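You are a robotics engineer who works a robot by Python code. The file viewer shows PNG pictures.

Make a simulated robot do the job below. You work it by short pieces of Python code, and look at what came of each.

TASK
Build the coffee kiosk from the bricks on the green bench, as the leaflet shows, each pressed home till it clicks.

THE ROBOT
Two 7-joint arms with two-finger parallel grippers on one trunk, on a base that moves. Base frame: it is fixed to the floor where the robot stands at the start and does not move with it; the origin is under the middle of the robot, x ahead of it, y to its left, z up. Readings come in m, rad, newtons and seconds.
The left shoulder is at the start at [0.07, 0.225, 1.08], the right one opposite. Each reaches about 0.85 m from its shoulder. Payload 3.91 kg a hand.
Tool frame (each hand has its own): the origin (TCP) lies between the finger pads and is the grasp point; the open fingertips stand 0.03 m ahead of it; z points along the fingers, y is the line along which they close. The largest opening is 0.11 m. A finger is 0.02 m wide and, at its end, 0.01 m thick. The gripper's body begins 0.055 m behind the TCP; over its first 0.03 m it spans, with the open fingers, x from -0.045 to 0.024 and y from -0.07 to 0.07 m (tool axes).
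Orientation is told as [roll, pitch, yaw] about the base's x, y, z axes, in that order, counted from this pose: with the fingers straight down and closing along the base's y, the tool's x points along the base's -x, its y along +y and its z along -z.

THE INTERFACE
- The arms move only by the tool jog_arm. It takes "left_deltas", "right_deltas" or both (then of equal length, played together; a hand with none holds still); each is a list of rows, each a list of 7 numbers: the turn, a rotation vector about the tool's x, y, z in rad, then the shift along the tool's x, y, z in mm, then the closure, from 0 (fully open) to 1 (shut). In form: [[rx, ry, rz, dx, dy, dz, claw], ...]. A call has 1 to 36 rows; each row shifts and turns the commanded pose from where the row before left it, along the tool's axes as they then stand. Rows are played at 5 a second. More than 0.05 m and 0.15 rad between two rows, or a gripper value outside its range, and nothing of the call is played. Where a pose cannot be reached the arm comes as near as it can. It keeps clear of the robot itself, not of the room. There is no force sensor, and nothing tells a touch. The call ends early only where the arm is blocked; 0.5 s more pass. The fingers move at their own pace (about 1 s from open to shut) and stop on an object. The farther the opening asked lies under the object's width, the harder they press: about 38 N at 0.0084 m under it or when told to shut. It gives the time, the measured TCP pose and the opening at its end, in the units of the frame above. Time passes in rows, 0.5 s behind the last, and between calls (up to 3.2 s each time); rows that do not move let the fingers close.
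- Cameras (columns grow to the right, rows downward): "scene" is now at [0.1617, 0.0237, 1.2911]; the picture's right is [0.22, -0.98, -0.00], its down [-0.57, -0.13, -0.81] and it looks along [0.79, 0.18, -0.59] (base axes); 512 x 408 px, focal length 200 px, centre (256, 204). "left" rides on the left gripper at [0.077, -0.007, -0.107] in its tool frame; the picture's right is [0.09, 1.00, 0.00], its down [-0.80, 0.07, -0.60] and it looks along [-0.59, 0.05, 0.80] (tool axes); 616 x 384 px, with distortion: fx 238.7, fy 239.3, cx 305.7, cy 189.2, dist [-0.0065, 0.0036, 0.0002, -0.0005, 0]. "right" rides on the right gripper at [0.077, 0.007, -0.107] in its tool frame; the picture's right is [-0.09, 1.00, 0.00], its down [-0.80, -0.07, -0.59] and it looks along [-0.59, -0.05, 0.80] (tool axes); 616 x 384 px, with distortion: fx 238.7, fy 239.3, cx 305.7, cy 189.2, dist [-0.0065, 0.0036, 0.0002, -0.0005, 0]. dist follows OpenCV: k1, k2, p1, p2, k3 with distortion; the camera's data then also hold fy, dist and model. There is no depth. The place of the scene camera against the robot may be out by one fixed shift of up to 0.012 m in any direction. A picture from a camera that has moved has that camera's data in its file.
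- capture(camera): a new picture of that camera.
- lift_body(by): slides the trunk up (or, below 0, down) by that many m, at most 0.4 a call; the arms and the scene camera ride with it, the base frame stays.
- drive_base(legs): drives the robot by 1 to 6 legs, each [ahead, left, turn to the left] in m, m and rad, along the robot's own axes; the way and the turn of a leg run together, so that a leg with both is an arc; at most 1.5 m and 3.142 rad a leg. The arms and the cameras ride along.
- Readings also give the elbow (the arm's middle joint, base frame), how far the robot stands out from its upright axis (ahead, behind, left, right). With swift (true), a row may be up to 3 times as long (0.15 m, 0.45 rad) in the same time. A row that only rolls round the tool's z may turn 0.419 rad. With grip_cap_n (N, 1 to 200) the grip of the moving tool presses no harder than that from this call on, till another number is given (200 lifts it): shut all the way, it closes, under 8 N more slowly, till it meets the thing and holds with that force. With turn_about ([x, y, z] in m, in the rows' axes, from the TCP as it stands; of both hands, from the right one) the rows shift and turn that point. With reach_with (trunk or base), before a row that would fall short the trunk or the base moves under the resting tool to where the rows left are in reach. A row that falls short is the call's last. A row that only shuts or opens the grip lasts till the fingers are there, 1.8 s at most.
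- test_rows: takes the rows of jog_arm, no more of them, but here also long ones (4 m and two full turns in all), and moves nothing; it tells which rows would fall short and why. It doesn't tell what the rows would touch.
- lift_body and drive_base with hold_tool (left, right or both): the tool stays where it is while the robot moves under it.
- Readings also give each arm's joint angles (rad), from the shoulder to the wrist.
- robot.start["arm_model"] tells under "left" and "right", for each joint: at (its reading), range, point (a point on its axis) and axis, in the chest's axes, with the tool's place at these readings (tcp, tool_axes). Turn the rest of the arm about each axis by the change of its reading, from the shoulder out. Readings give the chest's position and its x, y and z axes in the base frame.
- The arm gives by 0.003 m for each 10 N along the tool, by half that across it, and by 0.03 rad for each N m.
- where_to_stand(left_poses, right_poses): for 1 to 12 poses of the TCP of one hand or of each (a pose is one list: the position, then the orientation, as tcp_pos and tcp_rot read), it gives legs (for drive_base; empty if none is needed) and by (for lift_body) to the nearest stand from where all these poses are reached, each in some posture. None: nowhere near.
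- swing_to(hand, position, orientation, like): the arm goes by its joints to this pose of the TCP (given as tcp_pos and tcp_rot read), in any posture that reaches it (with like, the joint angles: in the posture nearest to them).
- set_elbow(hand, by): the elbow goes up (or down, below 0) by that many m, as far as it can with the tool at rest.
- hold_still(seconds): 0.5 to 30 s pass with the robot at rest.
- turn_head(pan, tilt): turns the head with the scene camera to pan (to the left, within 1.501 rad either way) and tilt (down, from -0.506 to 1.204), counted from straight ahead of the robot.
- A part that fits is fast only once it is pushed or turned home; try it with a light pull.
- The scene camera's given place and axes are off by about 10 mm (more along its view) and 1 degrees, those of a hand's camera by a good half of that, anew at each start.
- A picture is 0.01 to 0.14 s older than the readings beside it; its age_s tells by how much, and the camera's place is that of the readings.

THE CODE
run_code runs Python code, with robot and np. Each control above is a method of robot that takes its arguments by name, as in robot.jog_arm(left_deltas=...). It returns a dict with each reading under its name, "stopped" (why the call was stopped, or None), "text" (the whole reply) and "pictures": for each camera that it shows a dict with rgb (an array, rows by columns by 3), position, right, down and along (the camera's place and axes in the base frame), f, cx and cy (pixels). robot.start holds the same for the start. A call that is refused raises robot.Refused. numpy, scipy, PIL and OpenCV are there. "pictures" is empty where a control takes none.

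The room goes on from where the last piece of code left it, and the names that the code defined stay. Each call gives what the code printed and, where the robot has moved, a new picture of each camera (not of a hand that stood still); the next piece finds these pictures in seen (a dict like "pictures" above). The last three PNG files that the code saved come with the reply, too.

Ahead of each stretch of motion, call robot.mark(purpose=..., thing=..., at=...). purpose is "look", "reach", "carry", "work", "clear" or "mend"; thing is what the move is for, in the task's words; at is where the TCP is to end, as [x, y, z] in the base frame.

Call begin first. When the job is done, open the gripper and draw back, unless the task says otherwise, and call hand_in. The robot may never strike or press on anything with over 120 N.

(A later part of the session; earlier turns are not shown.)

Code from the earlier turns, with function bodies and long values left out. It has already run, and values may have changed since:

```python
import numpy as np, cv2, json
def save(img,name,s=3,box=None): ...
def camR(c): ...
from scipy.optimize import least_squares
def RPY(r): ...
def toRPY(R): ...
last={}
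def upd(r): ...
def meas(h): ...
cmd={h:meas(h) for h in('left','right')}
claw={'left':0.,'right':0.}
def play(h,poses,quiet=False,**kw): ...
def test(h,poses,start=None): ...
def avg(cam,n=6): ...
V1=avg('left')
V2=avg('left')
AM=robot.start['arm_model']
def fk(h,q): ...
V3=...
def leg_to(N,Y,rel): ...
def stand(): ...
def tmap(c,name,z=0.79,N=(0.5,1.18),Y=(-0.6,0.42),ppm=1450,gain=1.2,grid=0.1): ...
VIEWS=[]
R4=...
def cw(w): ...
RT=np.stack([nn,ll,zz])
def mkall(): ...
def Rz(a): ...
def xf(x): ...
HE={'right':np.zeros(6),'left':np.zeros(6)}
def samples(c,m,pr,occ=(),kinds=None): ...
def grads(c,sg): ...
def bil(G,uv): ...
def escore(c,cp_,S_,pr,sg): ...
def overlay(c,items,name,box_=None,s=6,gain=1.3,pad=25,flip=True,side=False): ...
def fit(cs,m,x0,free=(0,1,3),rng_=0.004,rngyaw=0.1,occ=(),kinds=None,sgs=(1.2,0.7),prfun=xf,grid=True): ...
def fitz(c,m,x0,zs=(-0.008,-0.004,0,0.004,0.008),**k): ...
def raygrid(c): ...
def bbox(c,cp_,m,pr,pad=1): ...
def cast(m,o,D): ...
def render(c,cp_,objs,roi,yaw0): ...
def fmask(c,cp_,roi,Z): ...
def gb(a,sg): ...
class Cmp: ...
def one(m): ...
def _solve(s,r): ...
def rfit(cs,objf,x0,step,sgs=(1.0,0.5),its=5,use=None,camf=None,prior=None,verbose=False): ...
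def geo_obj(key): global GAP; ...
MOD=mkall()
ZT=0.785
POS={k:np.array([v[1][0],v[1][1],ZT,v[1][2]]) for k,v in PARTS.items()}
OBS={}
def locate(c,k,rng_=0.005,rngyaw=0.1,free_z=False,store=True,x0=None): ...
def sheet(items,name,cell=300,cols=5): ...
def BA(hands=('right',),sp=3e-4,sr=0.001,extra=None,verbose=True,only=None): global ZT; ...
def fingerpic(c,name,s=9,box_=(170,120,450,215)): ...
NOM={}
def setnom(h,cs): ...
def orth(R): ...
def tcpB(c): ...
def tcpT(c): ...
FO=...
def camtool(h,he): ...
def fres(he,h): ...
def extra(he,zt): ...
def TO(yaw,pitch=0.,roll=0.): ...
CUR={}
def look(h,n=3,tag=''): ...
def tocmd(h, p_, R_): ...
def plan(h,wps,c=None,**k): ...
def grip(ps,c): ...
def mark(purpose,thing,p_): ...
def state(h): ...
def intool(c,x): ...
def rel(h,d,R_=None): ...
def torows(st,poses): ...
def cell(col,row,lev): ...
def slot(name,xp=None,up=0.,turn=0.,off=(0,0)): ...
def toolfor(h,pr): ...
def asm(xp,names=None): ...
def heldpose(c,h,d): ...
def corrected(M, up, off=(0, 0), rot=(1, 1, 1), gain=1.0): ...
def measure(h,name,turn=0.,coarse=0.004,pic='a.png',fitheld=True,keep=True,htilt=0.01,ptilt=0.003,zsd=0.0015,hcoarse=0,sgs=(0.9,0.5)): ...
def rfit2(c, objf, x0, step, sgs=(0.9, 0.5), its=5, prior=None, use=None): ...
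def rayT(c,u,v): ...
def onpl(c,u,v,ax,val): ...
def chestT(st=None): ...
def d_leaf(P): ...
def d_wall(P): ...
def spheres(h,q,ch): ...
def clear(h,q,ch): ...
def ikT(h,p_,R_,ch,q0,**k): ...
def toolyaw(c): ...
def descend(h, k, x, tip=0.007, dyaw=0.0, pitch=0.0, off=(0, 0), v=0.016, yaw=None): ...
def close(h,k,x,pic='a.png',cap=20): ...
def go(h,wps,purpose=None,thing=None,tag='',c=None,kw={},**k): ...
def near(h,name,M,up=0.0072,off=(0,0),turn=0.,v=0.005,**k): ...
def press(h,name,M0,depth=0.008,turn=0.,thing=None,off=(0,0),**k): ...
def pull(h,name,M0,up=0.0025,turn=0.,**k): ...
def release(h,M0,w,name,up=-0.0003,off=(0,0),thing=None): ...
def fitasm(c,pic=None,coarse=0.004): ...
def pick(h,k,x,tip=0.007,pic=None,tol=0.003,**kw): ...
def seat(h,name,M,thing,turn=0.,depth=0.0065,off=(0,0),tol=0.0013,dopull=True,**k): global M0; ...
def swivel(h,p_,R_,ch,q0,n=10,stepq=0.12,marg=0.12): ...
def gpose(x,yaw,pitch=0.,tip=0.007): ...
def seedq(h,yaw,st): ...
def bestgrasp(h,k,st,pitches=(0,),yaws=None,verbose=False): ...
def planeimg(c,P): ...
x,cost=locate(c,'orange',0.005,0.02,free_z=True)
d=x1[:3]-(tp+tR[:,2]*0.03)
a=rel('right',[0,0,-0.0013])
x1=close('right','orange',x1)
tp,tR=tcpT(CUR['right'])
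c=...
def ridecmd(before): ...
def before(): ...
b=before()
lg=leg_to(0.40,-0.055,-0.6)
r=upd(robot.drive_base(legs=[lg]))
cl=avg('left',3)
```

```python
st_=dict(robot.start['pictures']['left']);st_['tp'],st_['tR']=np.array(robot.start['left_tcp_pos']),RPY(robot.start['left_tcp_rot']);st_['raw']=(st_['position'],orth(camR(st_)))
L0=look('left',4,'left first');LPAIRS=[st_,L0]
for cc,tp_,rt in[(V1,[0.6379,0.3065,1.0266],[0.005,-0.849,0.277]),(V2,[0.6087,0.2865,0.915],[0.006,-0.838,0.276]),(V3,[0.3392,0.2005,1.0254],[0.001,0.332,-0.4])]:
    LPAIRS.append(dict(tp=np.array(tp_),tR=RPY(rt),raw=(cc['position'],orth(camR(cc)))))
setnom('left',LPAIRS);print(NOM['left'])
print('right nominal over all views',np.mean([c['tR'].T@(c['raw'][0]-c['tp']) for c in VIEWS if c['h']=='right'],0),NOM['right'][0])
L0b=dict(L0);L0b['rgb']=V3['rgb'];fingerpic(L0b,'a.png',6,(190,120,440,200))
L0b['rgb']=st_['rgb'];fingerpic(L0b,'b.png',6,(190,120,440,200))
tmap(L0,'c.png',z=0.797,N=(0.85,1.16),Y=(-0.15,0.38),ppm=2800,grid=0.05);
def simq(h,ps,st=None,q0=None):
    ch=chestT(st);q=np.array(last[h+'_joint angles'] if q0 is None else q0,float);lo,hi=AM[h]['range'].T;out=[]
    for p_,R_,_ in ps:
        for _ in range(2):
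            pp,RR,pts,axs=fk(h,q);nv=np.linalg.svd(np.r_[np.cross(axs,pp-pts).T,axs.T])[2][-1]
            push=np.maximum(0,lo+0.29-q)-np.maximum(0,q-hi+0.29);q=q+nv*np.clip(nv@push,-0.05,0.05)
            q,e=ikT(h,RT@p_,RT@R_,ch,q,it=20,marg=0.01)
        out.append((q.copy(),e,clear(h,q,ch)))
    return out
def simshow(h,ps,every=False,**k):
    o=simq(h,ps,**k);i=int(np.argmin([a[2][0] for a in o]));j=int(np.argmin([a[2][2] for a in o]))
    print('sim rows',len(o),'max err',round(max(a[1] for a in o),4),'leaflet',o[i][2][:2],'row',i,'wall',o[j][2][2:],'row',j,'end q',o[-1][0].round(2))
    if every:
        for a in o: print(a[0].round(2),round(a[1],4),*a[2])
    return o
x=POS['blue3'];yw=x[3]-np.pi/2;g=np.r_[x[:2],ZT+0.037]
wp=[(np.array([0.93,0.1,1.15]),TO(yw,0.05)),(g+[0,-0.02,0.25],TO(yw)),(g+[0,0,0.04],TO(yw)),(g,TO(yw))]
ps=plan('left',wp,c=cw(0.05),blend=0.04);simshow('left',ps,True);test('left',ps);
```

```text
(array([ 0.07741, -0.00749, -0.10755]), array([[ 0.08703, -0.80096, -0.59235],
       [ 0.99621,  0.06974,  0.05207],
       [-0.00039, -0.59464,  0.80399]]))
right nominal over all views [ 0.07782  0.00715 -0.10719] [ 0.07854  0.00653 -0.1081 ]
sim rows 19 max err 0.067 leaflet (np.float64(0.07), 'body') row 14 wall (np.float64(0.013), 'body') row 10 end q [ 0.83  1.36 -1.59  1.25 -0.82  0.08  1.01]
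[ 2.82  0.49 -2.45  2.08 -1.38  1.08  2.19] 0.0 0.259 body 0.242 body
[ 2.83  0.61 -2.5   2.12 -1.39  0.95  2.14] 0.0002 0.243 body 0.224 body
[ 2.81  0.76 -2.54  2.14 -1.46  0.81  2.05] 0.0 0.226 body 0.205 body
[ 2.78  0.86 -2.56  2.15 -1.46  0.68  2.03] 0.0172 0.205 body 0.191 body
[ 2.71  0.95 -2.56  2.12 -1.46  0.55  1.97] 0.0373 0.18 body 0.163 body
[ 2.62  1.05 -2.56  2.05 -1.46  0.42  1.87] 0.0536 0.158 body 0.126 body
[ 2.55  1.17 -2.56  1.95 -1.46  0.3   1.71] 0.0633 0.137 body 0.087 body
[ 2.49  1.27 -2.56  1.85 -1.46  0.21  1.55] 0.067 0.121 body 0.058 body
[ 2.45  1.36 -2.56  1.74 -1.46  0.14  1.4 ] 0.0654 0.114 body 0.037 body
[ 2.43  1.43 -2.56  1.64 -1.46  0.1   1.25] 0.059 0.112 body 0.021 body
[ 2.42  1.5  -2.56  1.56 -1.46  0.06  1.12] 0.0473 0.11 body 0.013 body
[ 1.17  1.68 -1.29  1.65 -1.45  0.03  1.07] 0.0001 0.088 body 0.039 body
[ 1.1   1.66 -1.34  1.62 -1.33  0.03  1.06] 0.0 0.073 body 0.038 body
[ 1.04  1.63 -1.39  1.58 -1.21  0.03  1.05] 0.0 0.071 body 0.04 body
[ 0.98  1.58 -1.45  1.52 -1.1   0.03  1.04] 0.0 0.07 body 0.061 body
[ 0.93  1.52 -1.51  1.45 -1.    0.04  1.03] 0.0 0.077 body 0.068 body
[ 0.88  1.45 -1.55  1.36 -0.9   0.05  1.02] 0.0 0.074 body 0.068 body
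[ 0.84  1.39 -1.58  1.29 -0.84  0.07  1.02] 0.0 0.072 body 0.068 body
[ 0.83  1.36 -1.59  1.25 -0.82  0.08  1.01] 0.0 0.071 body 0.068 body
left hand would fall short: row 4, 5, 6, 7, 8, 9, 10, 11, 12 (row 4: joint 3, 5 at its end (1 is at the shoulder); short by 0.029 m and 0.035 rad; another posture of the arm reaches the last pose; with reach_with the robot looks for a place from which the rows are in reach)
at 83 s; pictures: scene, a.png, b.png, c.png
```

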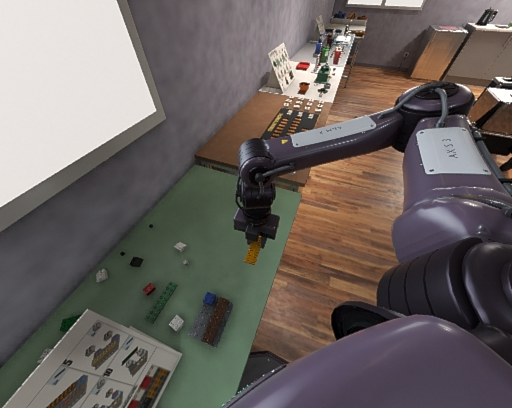

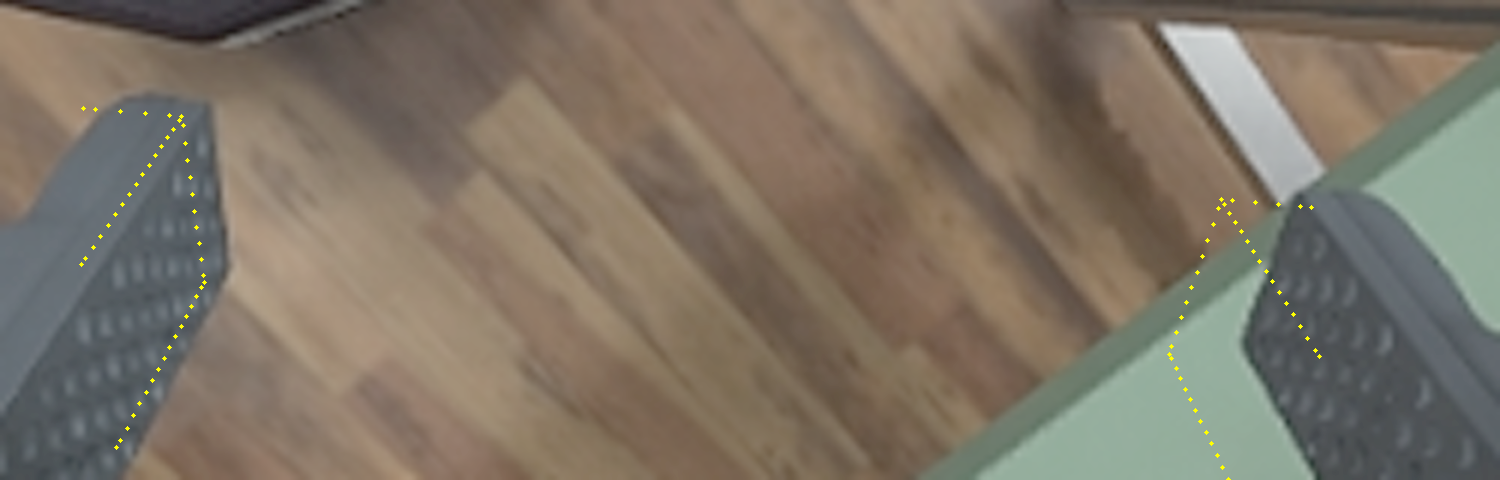

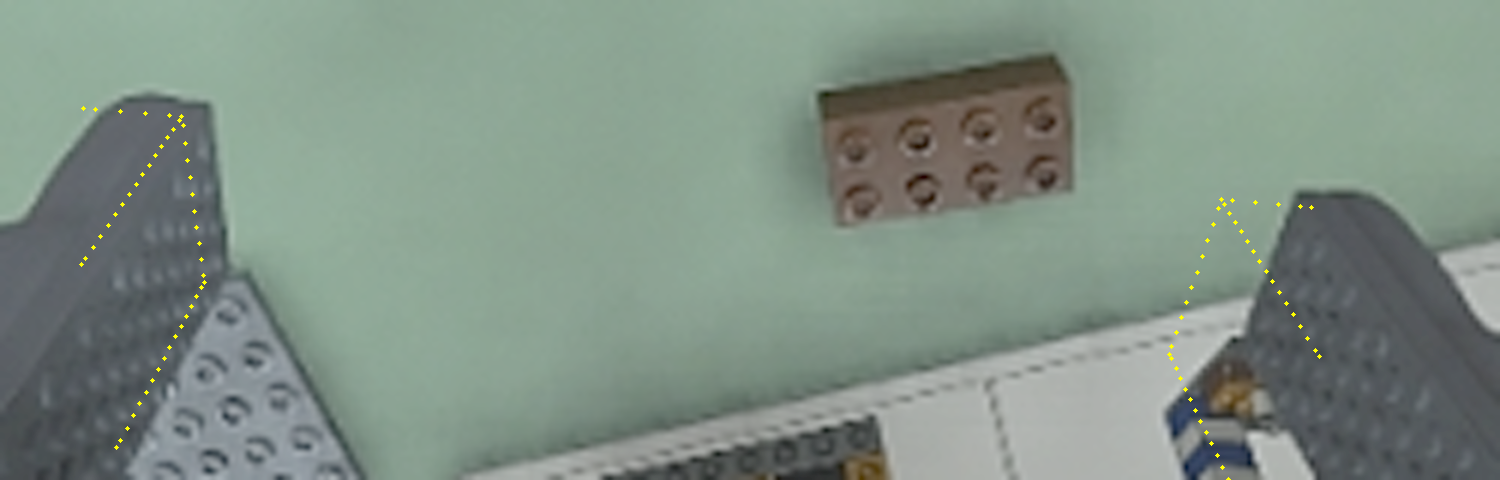

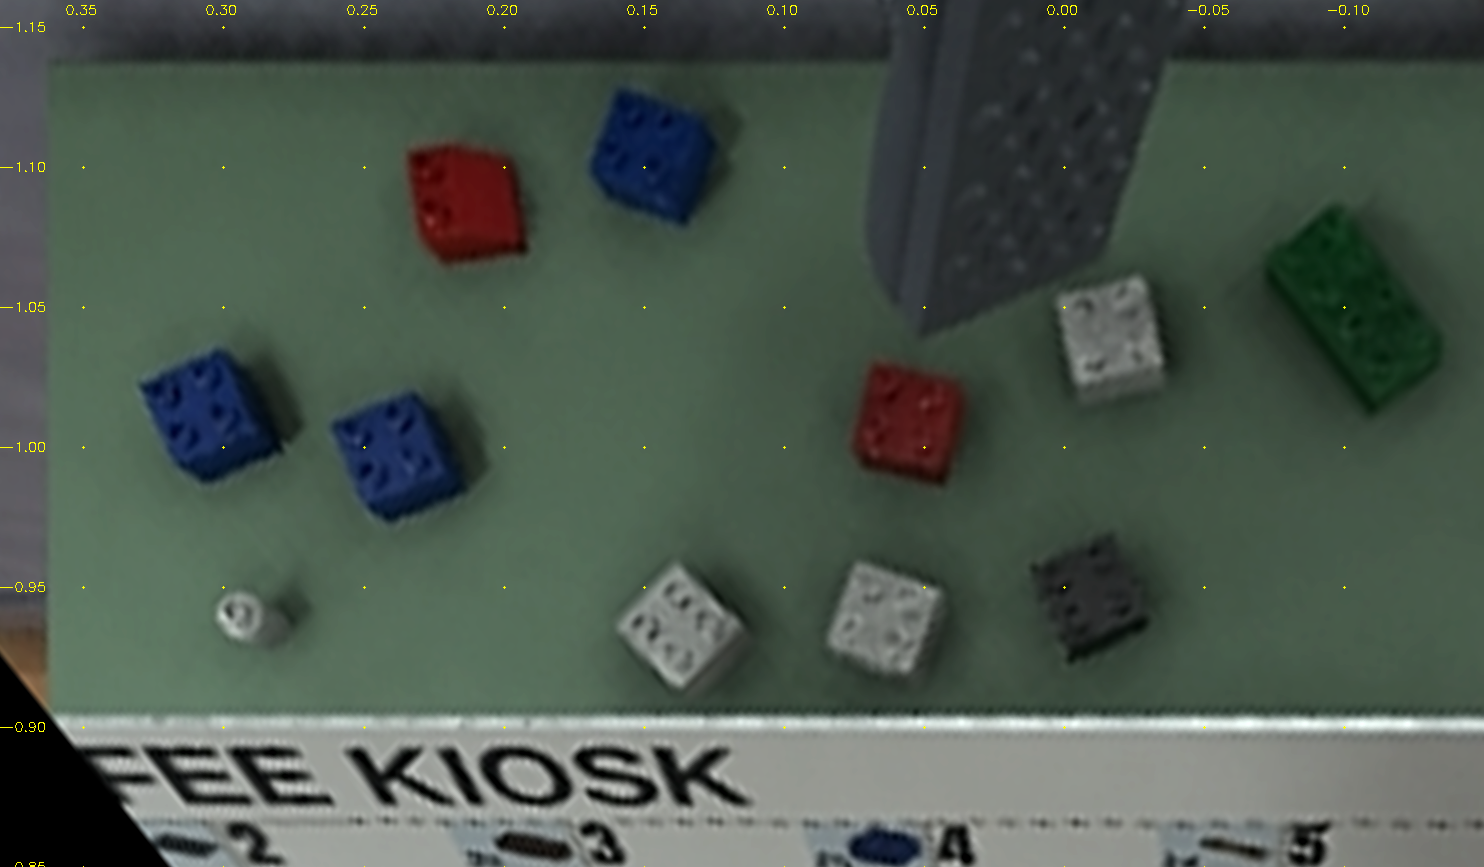

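```python
FO['left']=[(0.1101,[(224.5,136.7),(405.7,151.7),(227.7,164.8),(396.7,176.7)])]
def fonly(he): return np.r_[fres({'left':he},'left').ravel()/0.8,he/np.r_[[0.004]*3,[0.006]*3]]
HE['left']=least_squares(fonly,np.zeros(6),x_scale=1e-3).x;print(HE['left']*1000,fres(HE,'left').round(1).ravel())
POS['blue3'][3]=0.42;POS['white4'][3]=0.73;it=[]
for k in['blue2','blue3','blue4','rs2','cup2','white3','white4','k22','r22','g24','white1','rs1','green']:
    x,cost=locate(L0,k,0.008,0.05);print(k,POS[k],x,cost);it.append((L0,k,x))
sheet(it,'a.png',290)
ch=chestT()
for nm,p_,R_ in[('over',[0.85,0.05,1.12],TO(-1.07)),('behind hi',[0.98,0.2,1.1],TO(-1.07)),('behind mid',[0.98,0.2,0.98],TO(-1.07)),('chan',[0.98,-0.1,0.96],TO(-1.57)),('corner',[0.85,-0.28,0.97],TO(-2.5)),('place',slot('blueL1')[0]+[0,0,0.037],TO(np.pi))]:
    qs=swivel('left',np.array(p_),R_,ch,[1.3,1.2,-1.7,1.6,-1.1,0,1.0],n=14,marg=0.03);qs.sort(key=lambda q:q[0]);print(nm,len(qs))
    for q in qs[::max(1,len(qs)//5)]+qs[-1:]: print('   ',q.round(2),(fk('left',q)[2][3]@ch[1].T+ch[0]).round(2),*clear('left',q,ch))
```

```text
[-5.089    0.42659  4.17074 -0.89032 -2.163    0.16237] [-0.  -0.2  0.2 -0.7  0.3  0.3 -0.6  0.8]
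blue2 [1.10112 0.14652 0.77817 1.26705] [1.10282 0.14204 0.77817 1.21049] 0.225
blue3 [0.99387 0.2382  0.77817 0.42   ] [0.99507 0.23347 0.77817 0.37026] 0.242
blue4 [1.00822 0.30167 0.77817 0.35932] [1.00977 0.30073 0.77817 0.41445] 0.26
rs2 [1.0857  0.21373 0.77817 1.72895] [1.08722 0.20911 0.77817 1.74328] 0.156
cup2 [0.93418 0.28861 0.77817 0.     ] [0.93582 0.28576 0.77817 0.     ] 0.308
white3 [0.93311 0.06214 0.77817 1.23753] [0.93486 0.0582  0.77817 1.21741] 0.256
white4 [0.93032 0.12971 0.77817 0.73   ] [0.93172 0.131   0.77817 0.79784] 0.333
k22 [ 0.94114 -0.01293  0.77817  0.42186] [ 0.94463 -0.01517  0.77817  0.42425] 0.211
r22 [ 1.00408  0.05161  0.77817 -0.2263 ] [ 1.00725  0.05028  0.77817 -0.22804] 0.187
g24 [ 1.04393 -0.10716  0.77817  0.65711] [ 1.04773 -0.10994  0.77817  0.65406] 0.208
white1 [ 0.74678 -0.21867  0.77817 -0.22032] [ 0.74921 -0.22211  0.77817 -0.20827] 0.281
rs1 [ 0.90158 -0.27135  0.77817  2.82713] [ 0.90527 -0.27502  0.77817  2.82383] 0.208
green [ 0.83578 -0.25576  0.77817  1.55827] [ 0.8386  -0.26033  0.77817  1.55417] 0.567
over 0
behind hi 7
    [-0.18  2.45 -0.59  1.91 -0.53  0.58  1.56] [0.74 0.23 1.55] 0.125 body 0.052 body
    [-0.1   2.35 -0.55  1.89 -0.7   0.55  1.48] [0.74 0.26 1.53] 0.125 body 0.052 body
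    [-0.02  2.24 -0.51  1.87 -0.87  0.49  1.4 ] [0.73 0.28 1.51] 0.125 body 0.052 body
    [ 0.07  2.13 -0.48  1.85 -1.04  0.43  1.33] [0.73 0.31 1.48] 0.125 body 0.052 body
    [ 0.17  2.02 -0.47  1.82 -1.19  0.36  1.27] [0.73 0.33 1.45] 0.125 body 0.052 body
    [ 0.29  1.91 -0.48  1.8  -1.33  0.28  1.22] [0.73 0.34 1.42] 0.125 body 0.052 body
    [ 0.45  1.83 -0.55  1.78 -1.44  0.21  1.19] [0.73 0.35 1.4 ] 0.125 body 0.052 body
    [ 0.45  1.83 -0.55  1.78 -1.44  0.21  1.19] [0.73 0.35 1.4 ] 0.125 body 0.052 body
behind mid 20
    [-0.65  2.41 -0.55  1.81 -0.15  0.4   1.73] [0.82 0.19 1.49] 0.056 body 0.052 body
    [-0.31  1.98 -0.39  1.76 -0.8   0.26  1.37] [0.78 0.3  1.43] 0.056 body 0.052 body
    [ 0.3   1.69 -0.7   1.7  -1.17  0.06  1.18] [0.76 0.34 1.35] 0.056 body 0.052 body
    [ 1.01  1.64 -1.33  1.69 -1.25  0.    1.14] [0.75 0.35 1.33] 0.056 body 0.052 body
    [ 1.71  1.65 -1.98  1.67 -1.3  -0.04  1.12] [0.75 0.35 1.32] 0.056 body 0.052 body
    [ 2.25  1.69 -2.46  1.66 -1.37 -0.09  1.09] [0.74 0.35 1.3 ] 0.056 body 0.052 body
chan 7
    [ 1.29  0.86 -1.49  1.46 -1.41 -0.17  1.17] [0.87 0.16 1.27] 0.058 body 0.067 body
    [ 1.4   0.85 -1.67  1.48 -1.34 -0.09  1.21] [0.87 0.16 1.29] 0.058 body 0.067 body
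    [ 1.52  0.84 -1.84  1.5  -1.26 -0.01  1.25] [0.88 0.15 1.31] 0.058 body 0.067 body
    [ 1.63  0.82 -2.01  1.52 -1.18  0.06  1.3 ] [0.88 0.14 1.33] 0.058 body 0.067 body
    [ 1.73  0.78 -2.18  1.54 -1.08  0.13  1.35] [0.88 0.14 1.35] 0.058 body 0.067 body
    [ 1.83  0.72 -2.34  1.56 -0.98  0.2   1.41] [0.88 0.12 1.38] 0.058 body 0.067 body
    [ 1.91  0.66 -2.49  1.58 -0.86  0.26  1.49] [0.88 0.11 1.4 ] 0.058 body 0.067 body
    [ 1.91  0.66 -2.49  1.58 -0.86  0.26  1.49] [0.88 0.11 1.4 ] 0.058 body 0.067 body
corner 7
    [ 1.46  0.32 -1.72  1.39 -1.37 -0.08  0.73] [ 0.87 -0.    1.29] 0.046 body 0.168 cam
    [ 1.56  0.3  -1.87  1.42 -1.27  0.03  0.79] [ 0.87 -0.01  1.32] 0.046 body 0.168 cam
    [ 1.65  0.27 -2.01  1.45 -1.16  0.13  0.85] [ 0.86 -0.02  1.34] 0.046 body 0.168 cam
    [ 1.74  0.23 -2.15  1.48 -1.04  0.21  0.92] [ 0.86 -0.03  1.37] 0.046 body 0.168 cam
    [ 1.83  0.17 -2.28  1.51 -0.92  0.29  1.  ] [ 0.85 -0.04  1.39] 0.046 body 0.168 cam
    [ 1.9   0.11 -2.41  1.53 -0.78  0.36  1.09] [ 0.83 -0.05  1.41] 0.046 body 0.168 cam
    [ 1.97  0.03 -2.53  1.55 -0.63  0.41  1.19] [ 0.82 -0.06  1.43] 0.046 body 0.168 cam
    [ 1.97  0.03 -2.53  1.55 -0.63  0.41  1.19] [ 0.82 -0.06  1.43] 0.046 body 0.168 cam
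place 9
    [ 0.69  0.32 -1.34  1.55 -1.42 -0.82  0.09] [0.78 0.05 1.11] 0.028 upper 0.276 upper
    [ 0.81  0.32 -1.5   1.57 -1.35 -0.71  0.15] [0.8  0.04 1.13] 0.028 cam 0.257 upper
    [ 0.93  0.32 -1.65  1.59 -1.28 -0.61  0.22] [0.82 0.03 1.15] 0.028 cam 0.241 upper
    [ 1.04  0.29 -1.8   1.6  -1.2  -0.52  0.29] [0.83 0.01 1.18] 0.028 cam 0.23 upper
    [ 1.16  0.25 -1.94  1.62 -1.11 -0.42  0.37] [ 0.84 -0.01  1.2 ] 0.027 cam 0.225 upper
    [ 1.27  0.2  -2.08  1.64 -1.02 -0.34  0.45] [ 0.84 -0.03  1.23] 0.028 cam 0.228 upper
    [ 1.37  0.13 -2.21  1.66 -0.92 -0.25  0.53] [ 0.84 -0.05  1.26] 0.028 cam 0.238 upper
    [ 1.46  0.04 -2.34  1.68 -0.81 -0.18  0.62] [ 0.83 -0.07  1.28] 0.028 cam 0.254 upper
    [ 1.55 -0.05 -2.45  1.69 -0.69 -0.12  0.72] [ 0.82 -0.09  1.31] 0.028 cam 0.273 upper
    [ 1.55 -0.05 -2.45  1.69 -0.69 -0.12  0.72] [ 0.82 -0.09  1.31] 0.028 cam 0.273 upper
at 83 s; pictures: a.png
```

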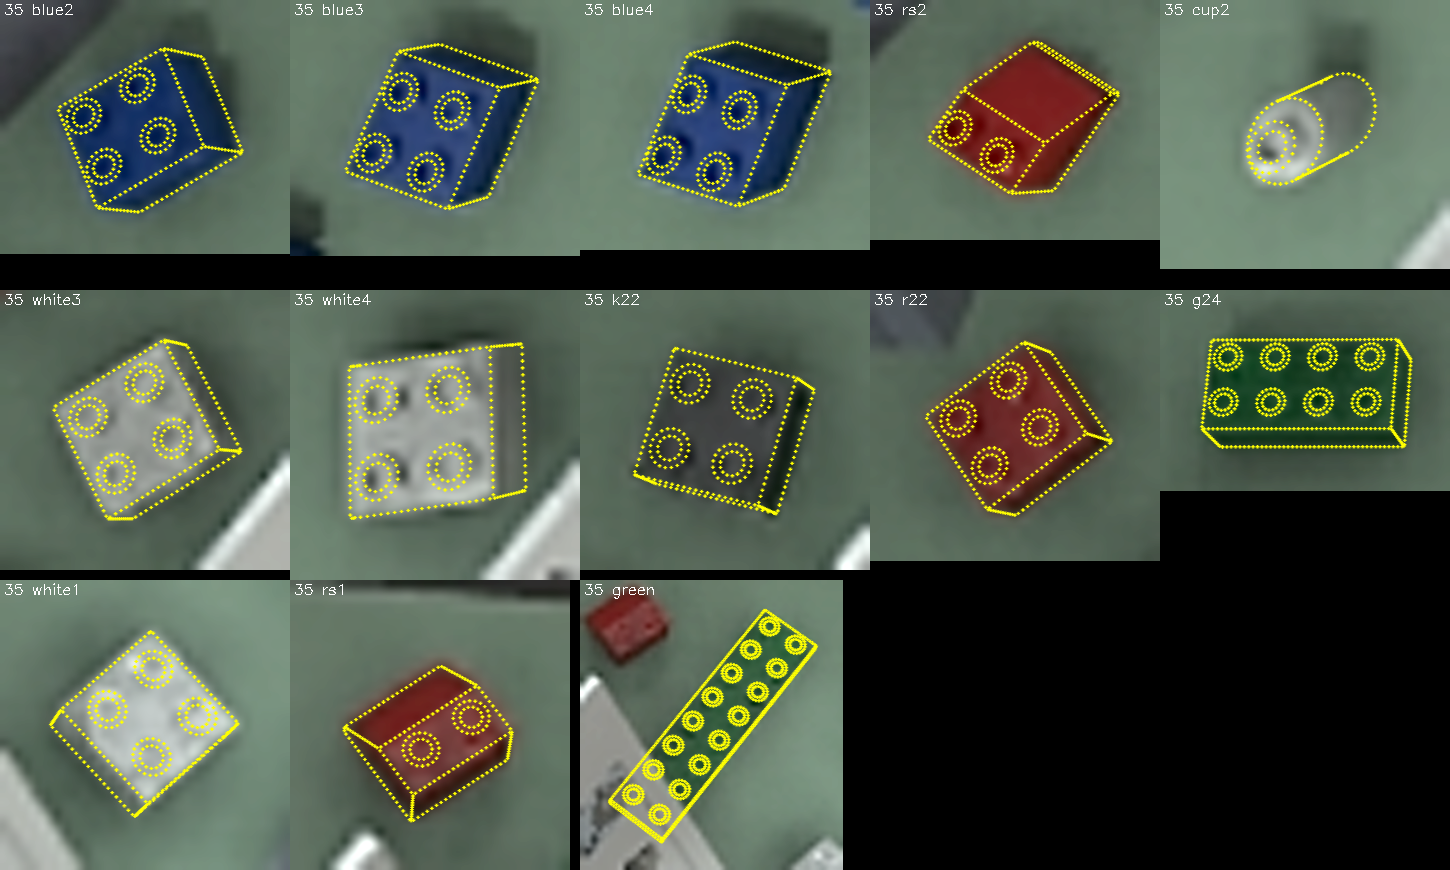

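```python
OBS.pop((L0['id'],'green'),None)
for k in['white4','blue3']: OBS.pop((R4['id'],k),None)
def BA2(**k):
    keep=POS['base'].copy();BA(hands=('right','left'),sp=8e-4,sr=0.002,extra=extra,**k);POS['base']=keep
for k,y in dict(blue1=-0.39,orange=0.045).items(): POS[k][3]=y
OBS.pop((next(c['id'] for c in VIEWS if c['tag']=='pre orange'),'orange'),None)
BA2();print({k:POS[k][[0,1,3]].round(3).tolist() for k in POS})
x=POS['blue3'];yw=x[3]-np.pi/2;g=np.r_[x[:2],ZT+0.037]
wp=[(np.array([0.955,-0.07,1.12]),TO(-1.15,0.0)),(np.array([0.98,0.07,0.98]),TO(yw)),(g+[-0.005,-0.03,0.11],TO(yw)),(g+[0,0,0.04],TO(yw))]
ps=plan('left',wp,c=cw(0.05),blend=0.04);simshow('left',ps,True);test('left',ps);
```

```text
HE {'right': array([ 0.4, -1.4,  9.2, -2.7,  2.4, -0.8]), 'left': array([-5.1,  1.2,  4.4,  4.7, -2.6,  4. ])} sd [0.3 0.3 0.5 1.4 1.7 1.6 0.6 0.6 0.6 2.9 2.8 2.3 0.6] ZT 0.7791
rms px 0.1 {(0, 'lid2'): 0.6}
 view 0 [ 1.   0.5 -0.5 -0.7  0.   0.3]
 view 1 [-0.2  0.1 -0.5  2.3  0.8  1.9]
 view 2 [-0.7 -0.2 -0.2 -0.3 -1.3  0.3]
 view 13 [ 0.8 -0.   0.5  0.2  0.8  0. ]
 view 21 [ 0.6 -0.2  0.4  0.2  0.5  0.2]
 view 29 [ 0.2 -0.9 -0.9 -0.7  0.8 -1.8]
 view 35 [ 0.1 -0.7  0.1  1.  -0.   0.9]
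{'base': [0.654, -0.271, 0.032], 'brown1': [0.615, 0.012, 1.464], 'brown2': [1.018, -0.244, 1.269], 'white1': [0.747, -0.218, -0.22], 'blue1': [0.76, -0.357, -0.4], 'green': [0.836, -0.255, 1.555], 'cup1': [0.835, -0.397, -0.0], 'rs1': [0.902, -0.271, 2.827], 'ws1': [0.895, -0.449, 1.446], 'orange': [1.017, -0.434, 0.04], 'ks': [1.01, -0.334, 0.285], 'lid1': [1.09, -0.342, 0.0], 'lid2': [1.076, -0.488, 0.0], 'ws2': [1.092, -0.246, -2.254], 'g24': [1.044, -0.108, 0.652], 'white2': [1.034, -0.02, 0.226], 'r22': [1.005, 0.052, -0.232], 'k22': [0.942, -0.013, 0.418], 'white3': [0.933, 0.061, 1.222], 'white4': [0.93, 0.133, 0.792], 'blue2': [1.101, 0.144, 1.226], 'blue3': [0.994, 0.236, 0.364], 'blue4': [1.01, 0.303, 0.397], 'rs2': [1.086, 0.211, 1.732], 'cup2': [0.935, 0.288, 0.0]}
sim rows 18 max err 0.0002 leaflet (np.float64(0.054), 'body') row 10 wall (np.float64(0.052), 'body') row 11 end q [ 1.52  1.42 -2.29  1.39 -0.81  0.12  0.97]
[ 2.79  0.47 -2.43  2.05 -1.35  1.07  2.21] 0.0 0.255 body 0.239 body
[ 2.72  0.54 -2.46  2.04 -1.31  0.92  2.19] 0.0001 0.231 body 0.213 body
[ 2.64  0.61 -2.47  2.01 -1.29  0.79  2.14] 0.0002 0.208 body 0.188 body
[ 2.56  0.68 -2.48  1.97 -1.27  0.66  2.07] 0.0002 0.184 body 0.154 body
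[ 2.47  0.75 -2.47  1.92 -1.24  0.54  1.99] 0.0002 0.163 body 0.12 body
[ 2.38  0.83 -2.45  1.88 -1.21  0.42  1.9 ] 0.0 0.138 body 0.091 body
[ 2.3   0.91 -2.44  1.85 -1.21  0.34  1.82] 0.0 0.115 body 0.074 body
[ 2.24  1.01 -2.43  1.85 -1.22  0.25  1.73] 0.0 0.093 body 0.069 body
[ 2.17  1.11 -2.41  1.84 -1.23  0.17  1.63] 0.0 0.072 body 0.064 body
[ 2.1   1.19 -2.39  1.81 -1.21  0.11  1.53] 0.0002 0.058 body 0.059 body
[ 2.01  1.27 -2.36  1.77 -1.19  0.05  1.42] 0.0002 0.054 body 0.055 body
[ 1.94  1.35 -2.32  1.73 -1.18  0.01  1.31] 0.0001 0.058 body 0.052 body
[ 1.89  1.44 -2.3   1.69 -1.16 -0.01  1.2 ] 0.0 0.059 body 0.054 body
[ 1.86  1.5  -2.29  1.64 -1.14 -0.01  1.08] 0.0 0.063 body 0.059 body
[ 1.8   1.53 -2.29  1.57 -1.07  0.01  1.  ] 0.0 0.065 body 0.071 body
[ 1.69  1.49 -2.3   1.49 -0.96  0.06  0.96] 0.0001 0.071 body 0.071 body
[ 1.58  1.45 -2.3   1.42 -0.85  0.1   0.97] 0.0001 0.075 body 0.069 body
[ 1.52  1.42 -2.29  1.39 -0.81  0.12  0.97] 0.0 0.075 body 0.069 body
every row is in reach
at 83 s; pictures: scene
```

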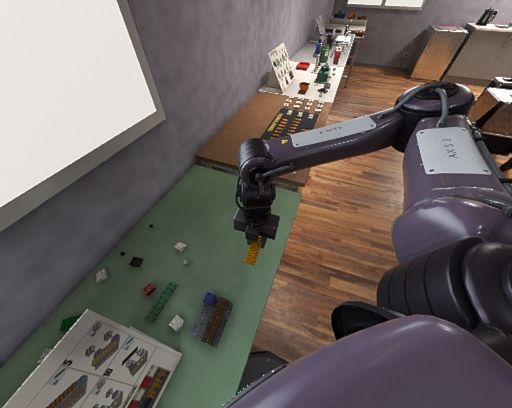

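```python
def go(h,wps,purpose=None,thing=None,tag='',c=None,kw={},minclear=0.012,**k):
    ps=plan(h,wps,c,**k);o=simshow(h,ps);rows=torows(cmd[h],ps);t=robot.test_rows(**{h+'_deltas':rows[:36]})['text']
    if 'every row' not in t: print('NOT MOVED:',t);raise RuntimeError('reach')
    if min(min(a[2][0],a[2][2]) for a in o)<minclear: raise RuntimeError('NOT MOVED: clearance')
    if purpose: mark(purpose,thing,wps[-1][0])
    r=play(h,ps,quiet=True,**kw);cc=look(h,tag=tag);print(tag,'rows',len(ps),'t',last['time'],'q',np.round(last[h+'_joint angles'],2),'clear',*clear(h,last[h+'_joint angles'],chestT()));state(h)
    if r['stopped']: raise RuntimeError('stopped')
    return cc
mark('reach','blue 2x2 brick behind the leaflet',g)
upd(robot.turn_head(pan=0.3,tilt=0.9))
c=go('left',wp[:2],None,None,'way in',blend=0.04);L1=c
tmap(c,'a.png',z=0.797,N=(0.85,1.16),Y=(-0.15,0.38),ppm=2800,grid=0.05);
```

```text
sim rows 13 max err 0.0002 leaflet (np.float64(0.054), 'body') row 11 wall (np.float64(0.053), 'body') row 12 end q [ 1.93  1.3  -2.29  1.75 -1.19  0.03  1.38]
way in rows 13 t 88.6 q [ 1.9   1.32 -2.24  1.76 -1.2   0.01  1.37] clear 0.051 body 0.057 body
  tool(T) [0.97872 0.06764 0.97906] [-0.0037 -0.0055 -1.2096] cam-read mm [-0.5 -2.6 -0.2] cmd-tool mm [1.7 0.3 1.6] mrad [ 7. -2.  4.] w 0.1101
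at 89 s; pictures: scene, left, a.png
```

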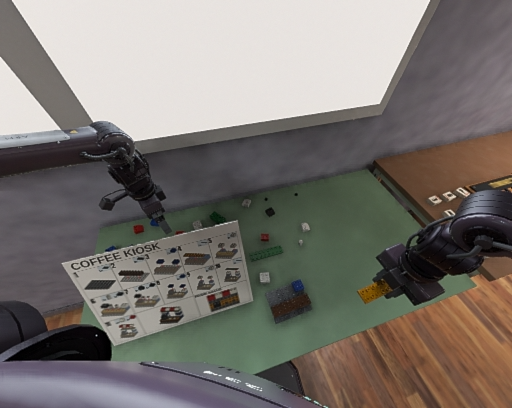

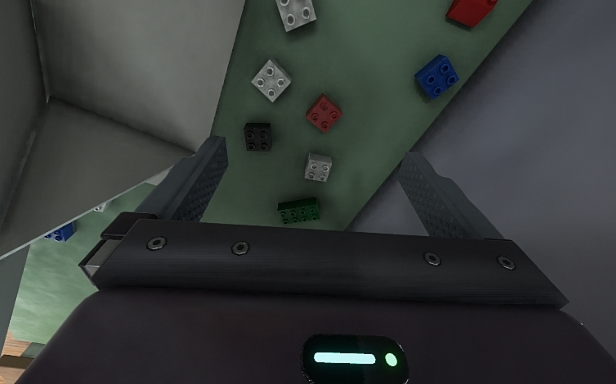

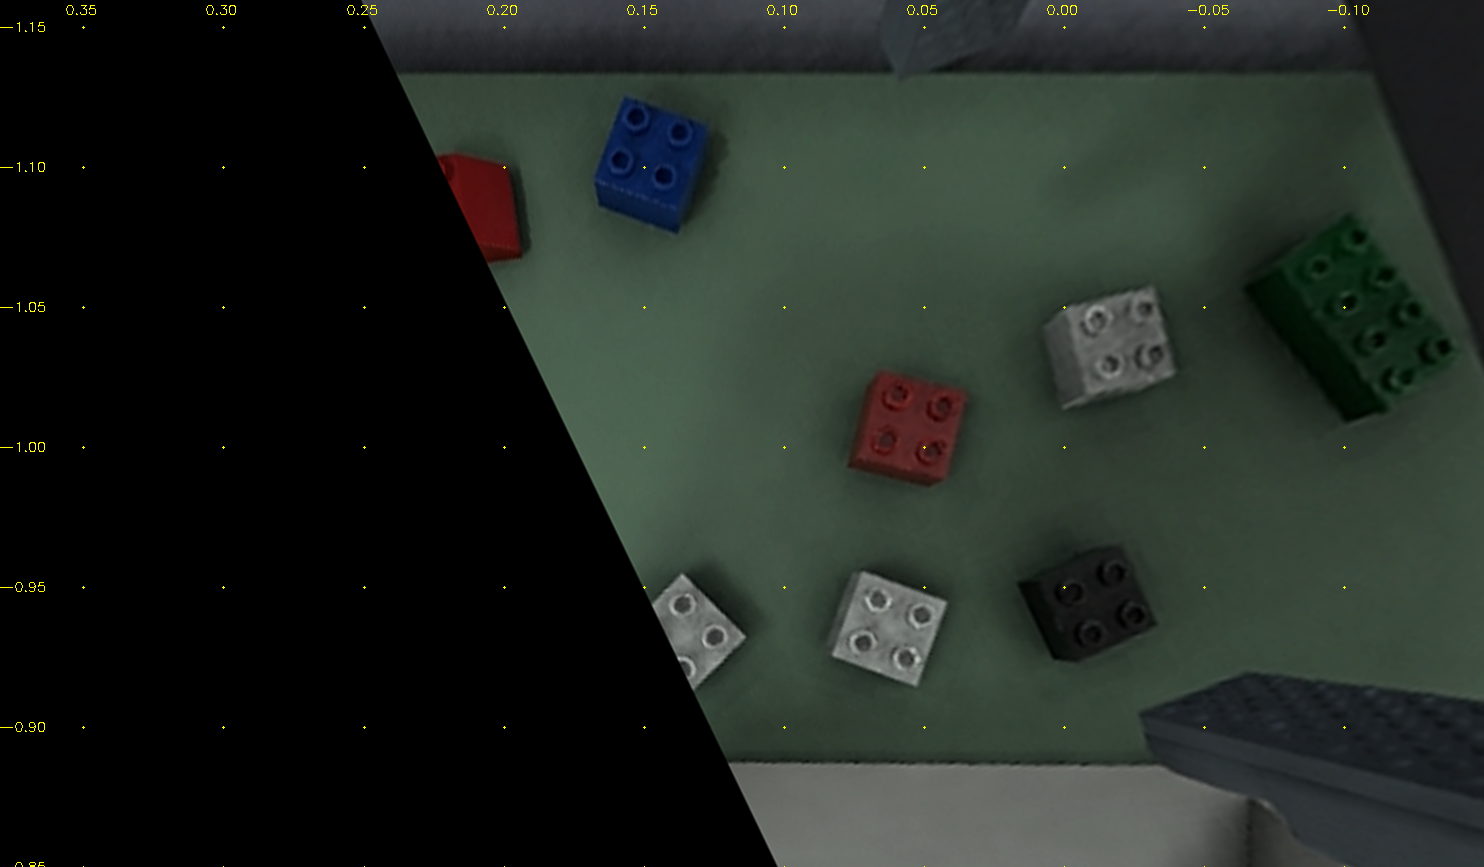

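```python
for k in['blue2','white3','k22','r22','g24','white2']:
    x,cost=locate(L1,k,0.003,0.0,free_z=True);print(k,(x-POS[k]).round(4),cost)
BA2(verbose=False)
x=POS['blue3'];yw=x[3]-np.pi/2;g=np.r_[x[:2],ZT+0.037]
c=go('left',[(g+[-0.003,-0.025,0.095],TO(yw)),(g+[0,0,0.04],TO(yw))],'reach','blue 2x2 brick behind the leaflet','pre blue3',c=cw(0.05),blend=0.03)
x,cost=locate(c,'blue3',0.005,0.05,free_z=True);print(x,cost);overlay(c,[(MOD['b22'],xf(x))],'a.png',side=True);fingerpic(c,'b.png',10,(240,125,390,195))
```

```text
blue2 [-0.002  -0.0012  0.0009 -0.0089] 0.253
white3 [-0.0016 -0.0016 -0.0011 -0.0028] 0.313
k22 [-0.0017 -0.0022 -0.0016  0.0014] 0.162
r22 [-0.0019 -0.001   0.0003 -0.0126] 0.225
g24 [-0.0021 -0.0016  0.0001  0.0043] 0.218
white2 [-0.0013 -0.0028 -0.0017  0.0049] 0.338
sim rows 7 max err 0.0001 leaflet (np.float64(0.058), 'body') row 0 wall (np.float64(0.052), 'body') row 0 end q [ 1.52  1.42 -2.29  1.38 -0.82  0.12  0.97]
pre blue3 rows 7 t 90.5 q [ 1.48  1.45 -2.22  1.4  -0.83  0.1   0.95] clear 0.075 body 0.07 body
  tool(T) [0.99493 0.23691 0.8568 ] [ 0.004   0.005  -1.2036] cam-read mm [-0.9 -0.5  0.5] cmd-tool mm [ 0.8 -0.7  1.1] mrad [1. 0. 1.] w 0.0497
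[0.99369 0.236   0.77995 0.36044] 0.281
at 90 s; pictures: scene, left, a.png, b.png
```

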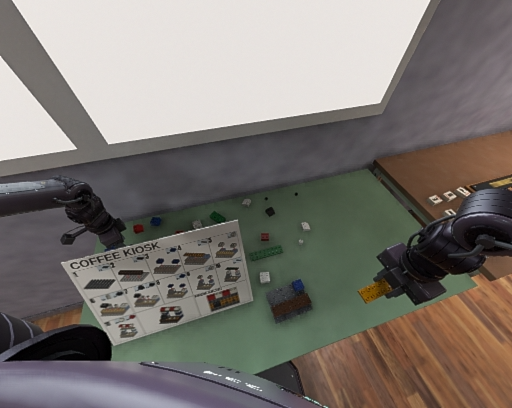

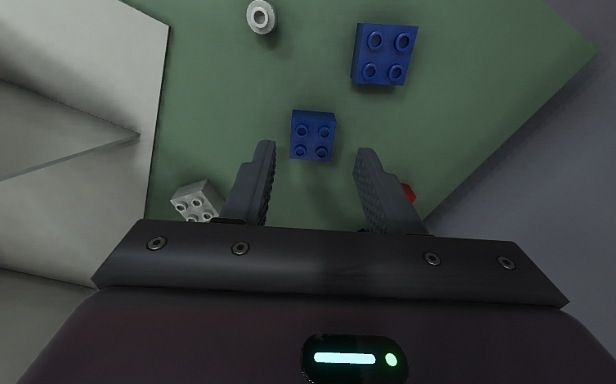

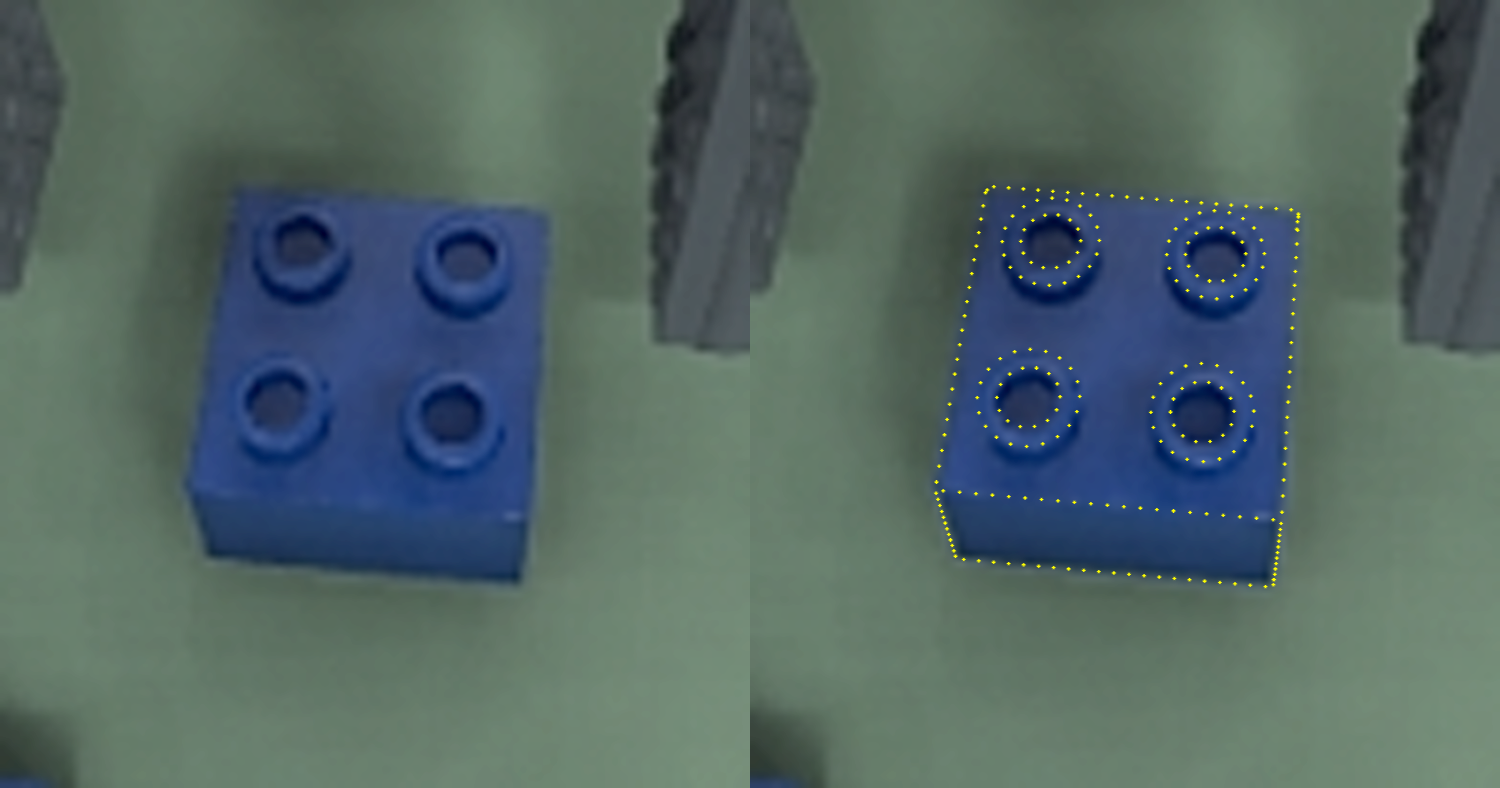

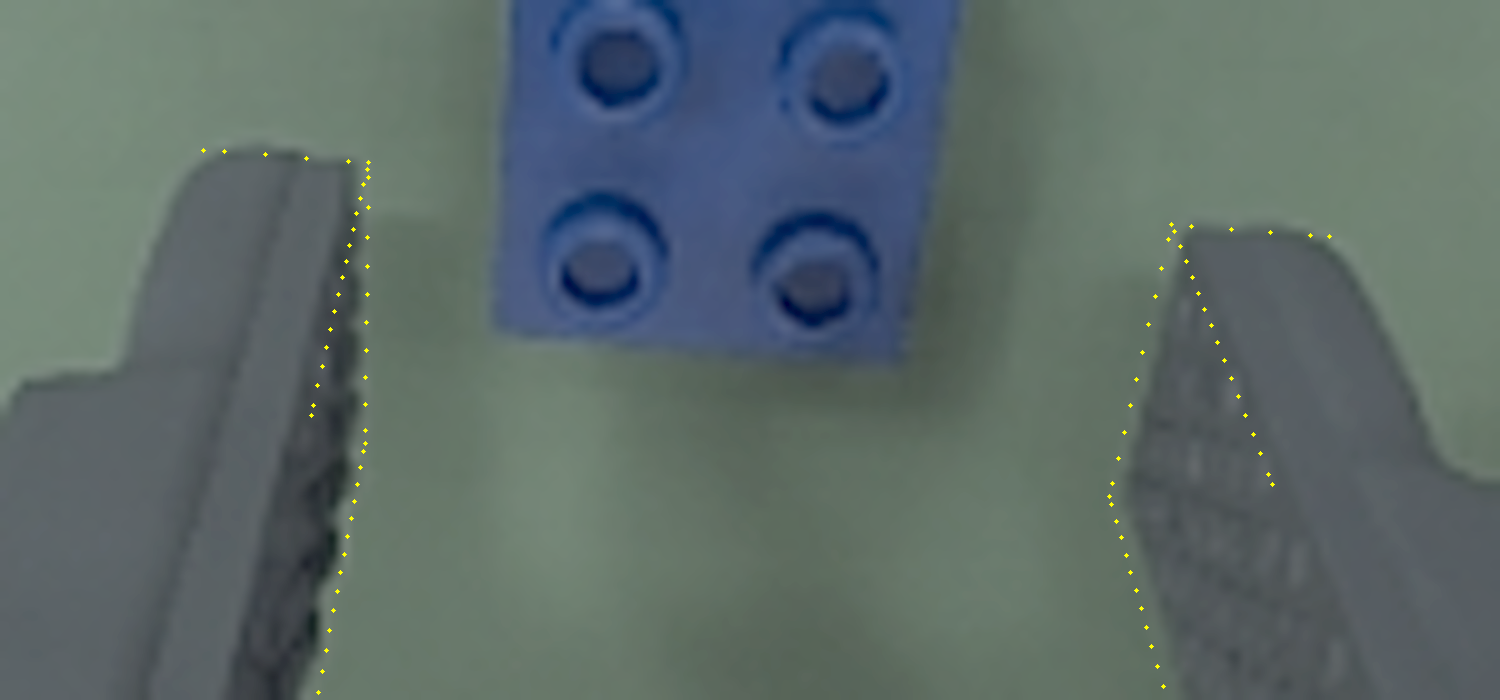

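```python
for k in['blue4','cup2']: print(k,POS[k],locate(c,k,0.003,0.0,free_z=True))
x1=pick('left','blue3',x,dyaw=-np.pi/2,pic='a.png')
tp,tR=tcpT(CUR['left']);tg=toolfor('left',slot('blueL1',up=0.016,turn=-np.pi/2));print(tg[0],toRPY(tg[1]))
def carryL(tg,y0,zlift=0.06,pre=(0.012,-0.012,0.03)):
    tp,tR=tcpT(CUR['left']);y1=toRPY(tg[1])[2];y1=y1-2*np.pi if y1>0.8 else y1
    return [(tp+[0,0,zlift],tR),(np.array([0.98,min(tp[1]-0.04,0.08),0.92]),TO(min(y0,-1.57))),(np.array([0.965,-0.2,0.95]),TO(y1*0.45-1.57*0.55)),(np.array([0.85,-0.295,0.95]),TO(y1*0.85-1.57*0.15)),(tg[0]+pre,tg[1]),tg]
wp=carryL(tg,-1.2);ps=plan('left',wp,blend=0.035,v=0.045);simshow('left',ps,True);test('left',ps);
```

```text
blue4 [1.00924 0.30317 0.77924 0.39784] (array([1.00888, 0.30402, 0.77946, 0.40779]), 0.31)
cup2 [0.93513 0.28864 0.77924 0.     ] (array([0.93505, 0.28948, 0.7791 , 0.     ]), 0.292)
blue3 down: part from fingertips fwd,left,up mm [-0.3  0.1 -8.2] yaw err 0.0 cost 0.308 cmd-tool [ 1.8 -1.   2.4]
blue3 closed: w 0.0308 t 93.1 in tool mm [ 0.7  0.2 38.3] rot [-0.008 -0.    -1.568] cost 0.329
[ 0.68397 -0.22167  0.84016] [-0.00527 -0.00488 -3.10632]
sim rows 23 max err 0.0 leaflet (np.float64(0.029), 'cam') row 22 wall (np.float64(0.069), 'body') row 0 end q [ 1.38  0.15 -2.13  1.69 -1.01 -0.25  0.57]
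[ 1.35  1.4  -2.14  1.35 -0.79  0.12  0.96] 0.0 0.074 body 0.069 body
[ 1.45  1.47 -2.1   1.45 -0.92  0.06  0.94] 0.0 0.073 body 0.07 body
[ 1.49  1.45 -2.07  1.53 -0.99  0.01  0.92] 0.0 0.062 body 0.074 wrist
[ 1.52  1.4  -2.05  1.59 -1.04 -0.03  0.93] 0.0 0.064 body 0.076 wrist
[ 1.54  1.33 -2.03  1.64 -1.09 -0.04  0.94] 0.0 0.063 body 0.079 wrist
[ 1.56  1.23 -2.02  1.65 -1.12 -0.05  0.95] 0.0 0.057 body 0.082 wrist
[ 1.56  1.12 -2.01  1.64 -1.13 -0.04  0.94] 0.0 0.051 body 0.08 body
[ 1.57  1.   -1.99  1.61 -1.15 -0.02  0.92] 0.0 0.045 body 0.079 body
[ 1.57  0.88 -1.98  1.55 -1.16  0.    0.89] 0.0 0.041 body 0.078 body
[ 1.57  0.75 -1.97  1.48 -1.18  0.03  0.84] 0.0 0.039 body 0.079 cam
[ 1.57  0.61 -1.97  1.38 -1.19  0.07  0.78] 0.0 0.036 body 0.072 cam
[ 1.58  0.5  -1.98  1.3  -1.19  0.11  0.71] 0.0 0.038 body 0.072 cam
[ 1.59  0.43 -1.99  1.3  -1.18  0.12  0.66] 0.0 0.039 body 0.083 cam
[ 1.59  0.38 -2.    1.32 -1.18  0.12  0.61] 0.0 0.033 body 0.099 cam
[ 1.6   0.33 -2.    1.33 -1.17  0.12  0.56] 0.0 0.039 body 0.116 cam
[ 1.6   0.27 -2.01  1.34 -1.17  0.12  0.5 ] 0.0 0.044 body 0.133 cam
[ 1.6   0.22 -2.01  1.36 -1.16  0.11  0.45] 0.0 0.052 body 0.155 cam
[ 1.57  0.21 -2.02  1.45 -1.14  0.06  0.48] 0.0 0.045 body 0.189 cam
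[ 1.54  0.22 -2.03  1.55 -1.11 -0.02  0.52] 0.0 0.032 body 0.228 cam
[ 1.5   0.21 -2.05  1.64 -1.09 -0.1   0.55] 0.0 0.03 body 0.235 upper
[ 1.45  0.18 -2.09  1.69 -1.06 -0.17  0.57] 0.0 0.039 body 0.236 upper
[ 1.4   0.16 -2.12  1.7  -1.03 -0.23  0.58] 0.0 0.034 cam 0.235 upper
[ 1.38  0.15 -2.13  1.69 -1.01 -0.25  0.57] 0.0 0.029 cam 0.234 upper
every row is in reach
at 93 s; pictures: scene, left, a.png
```

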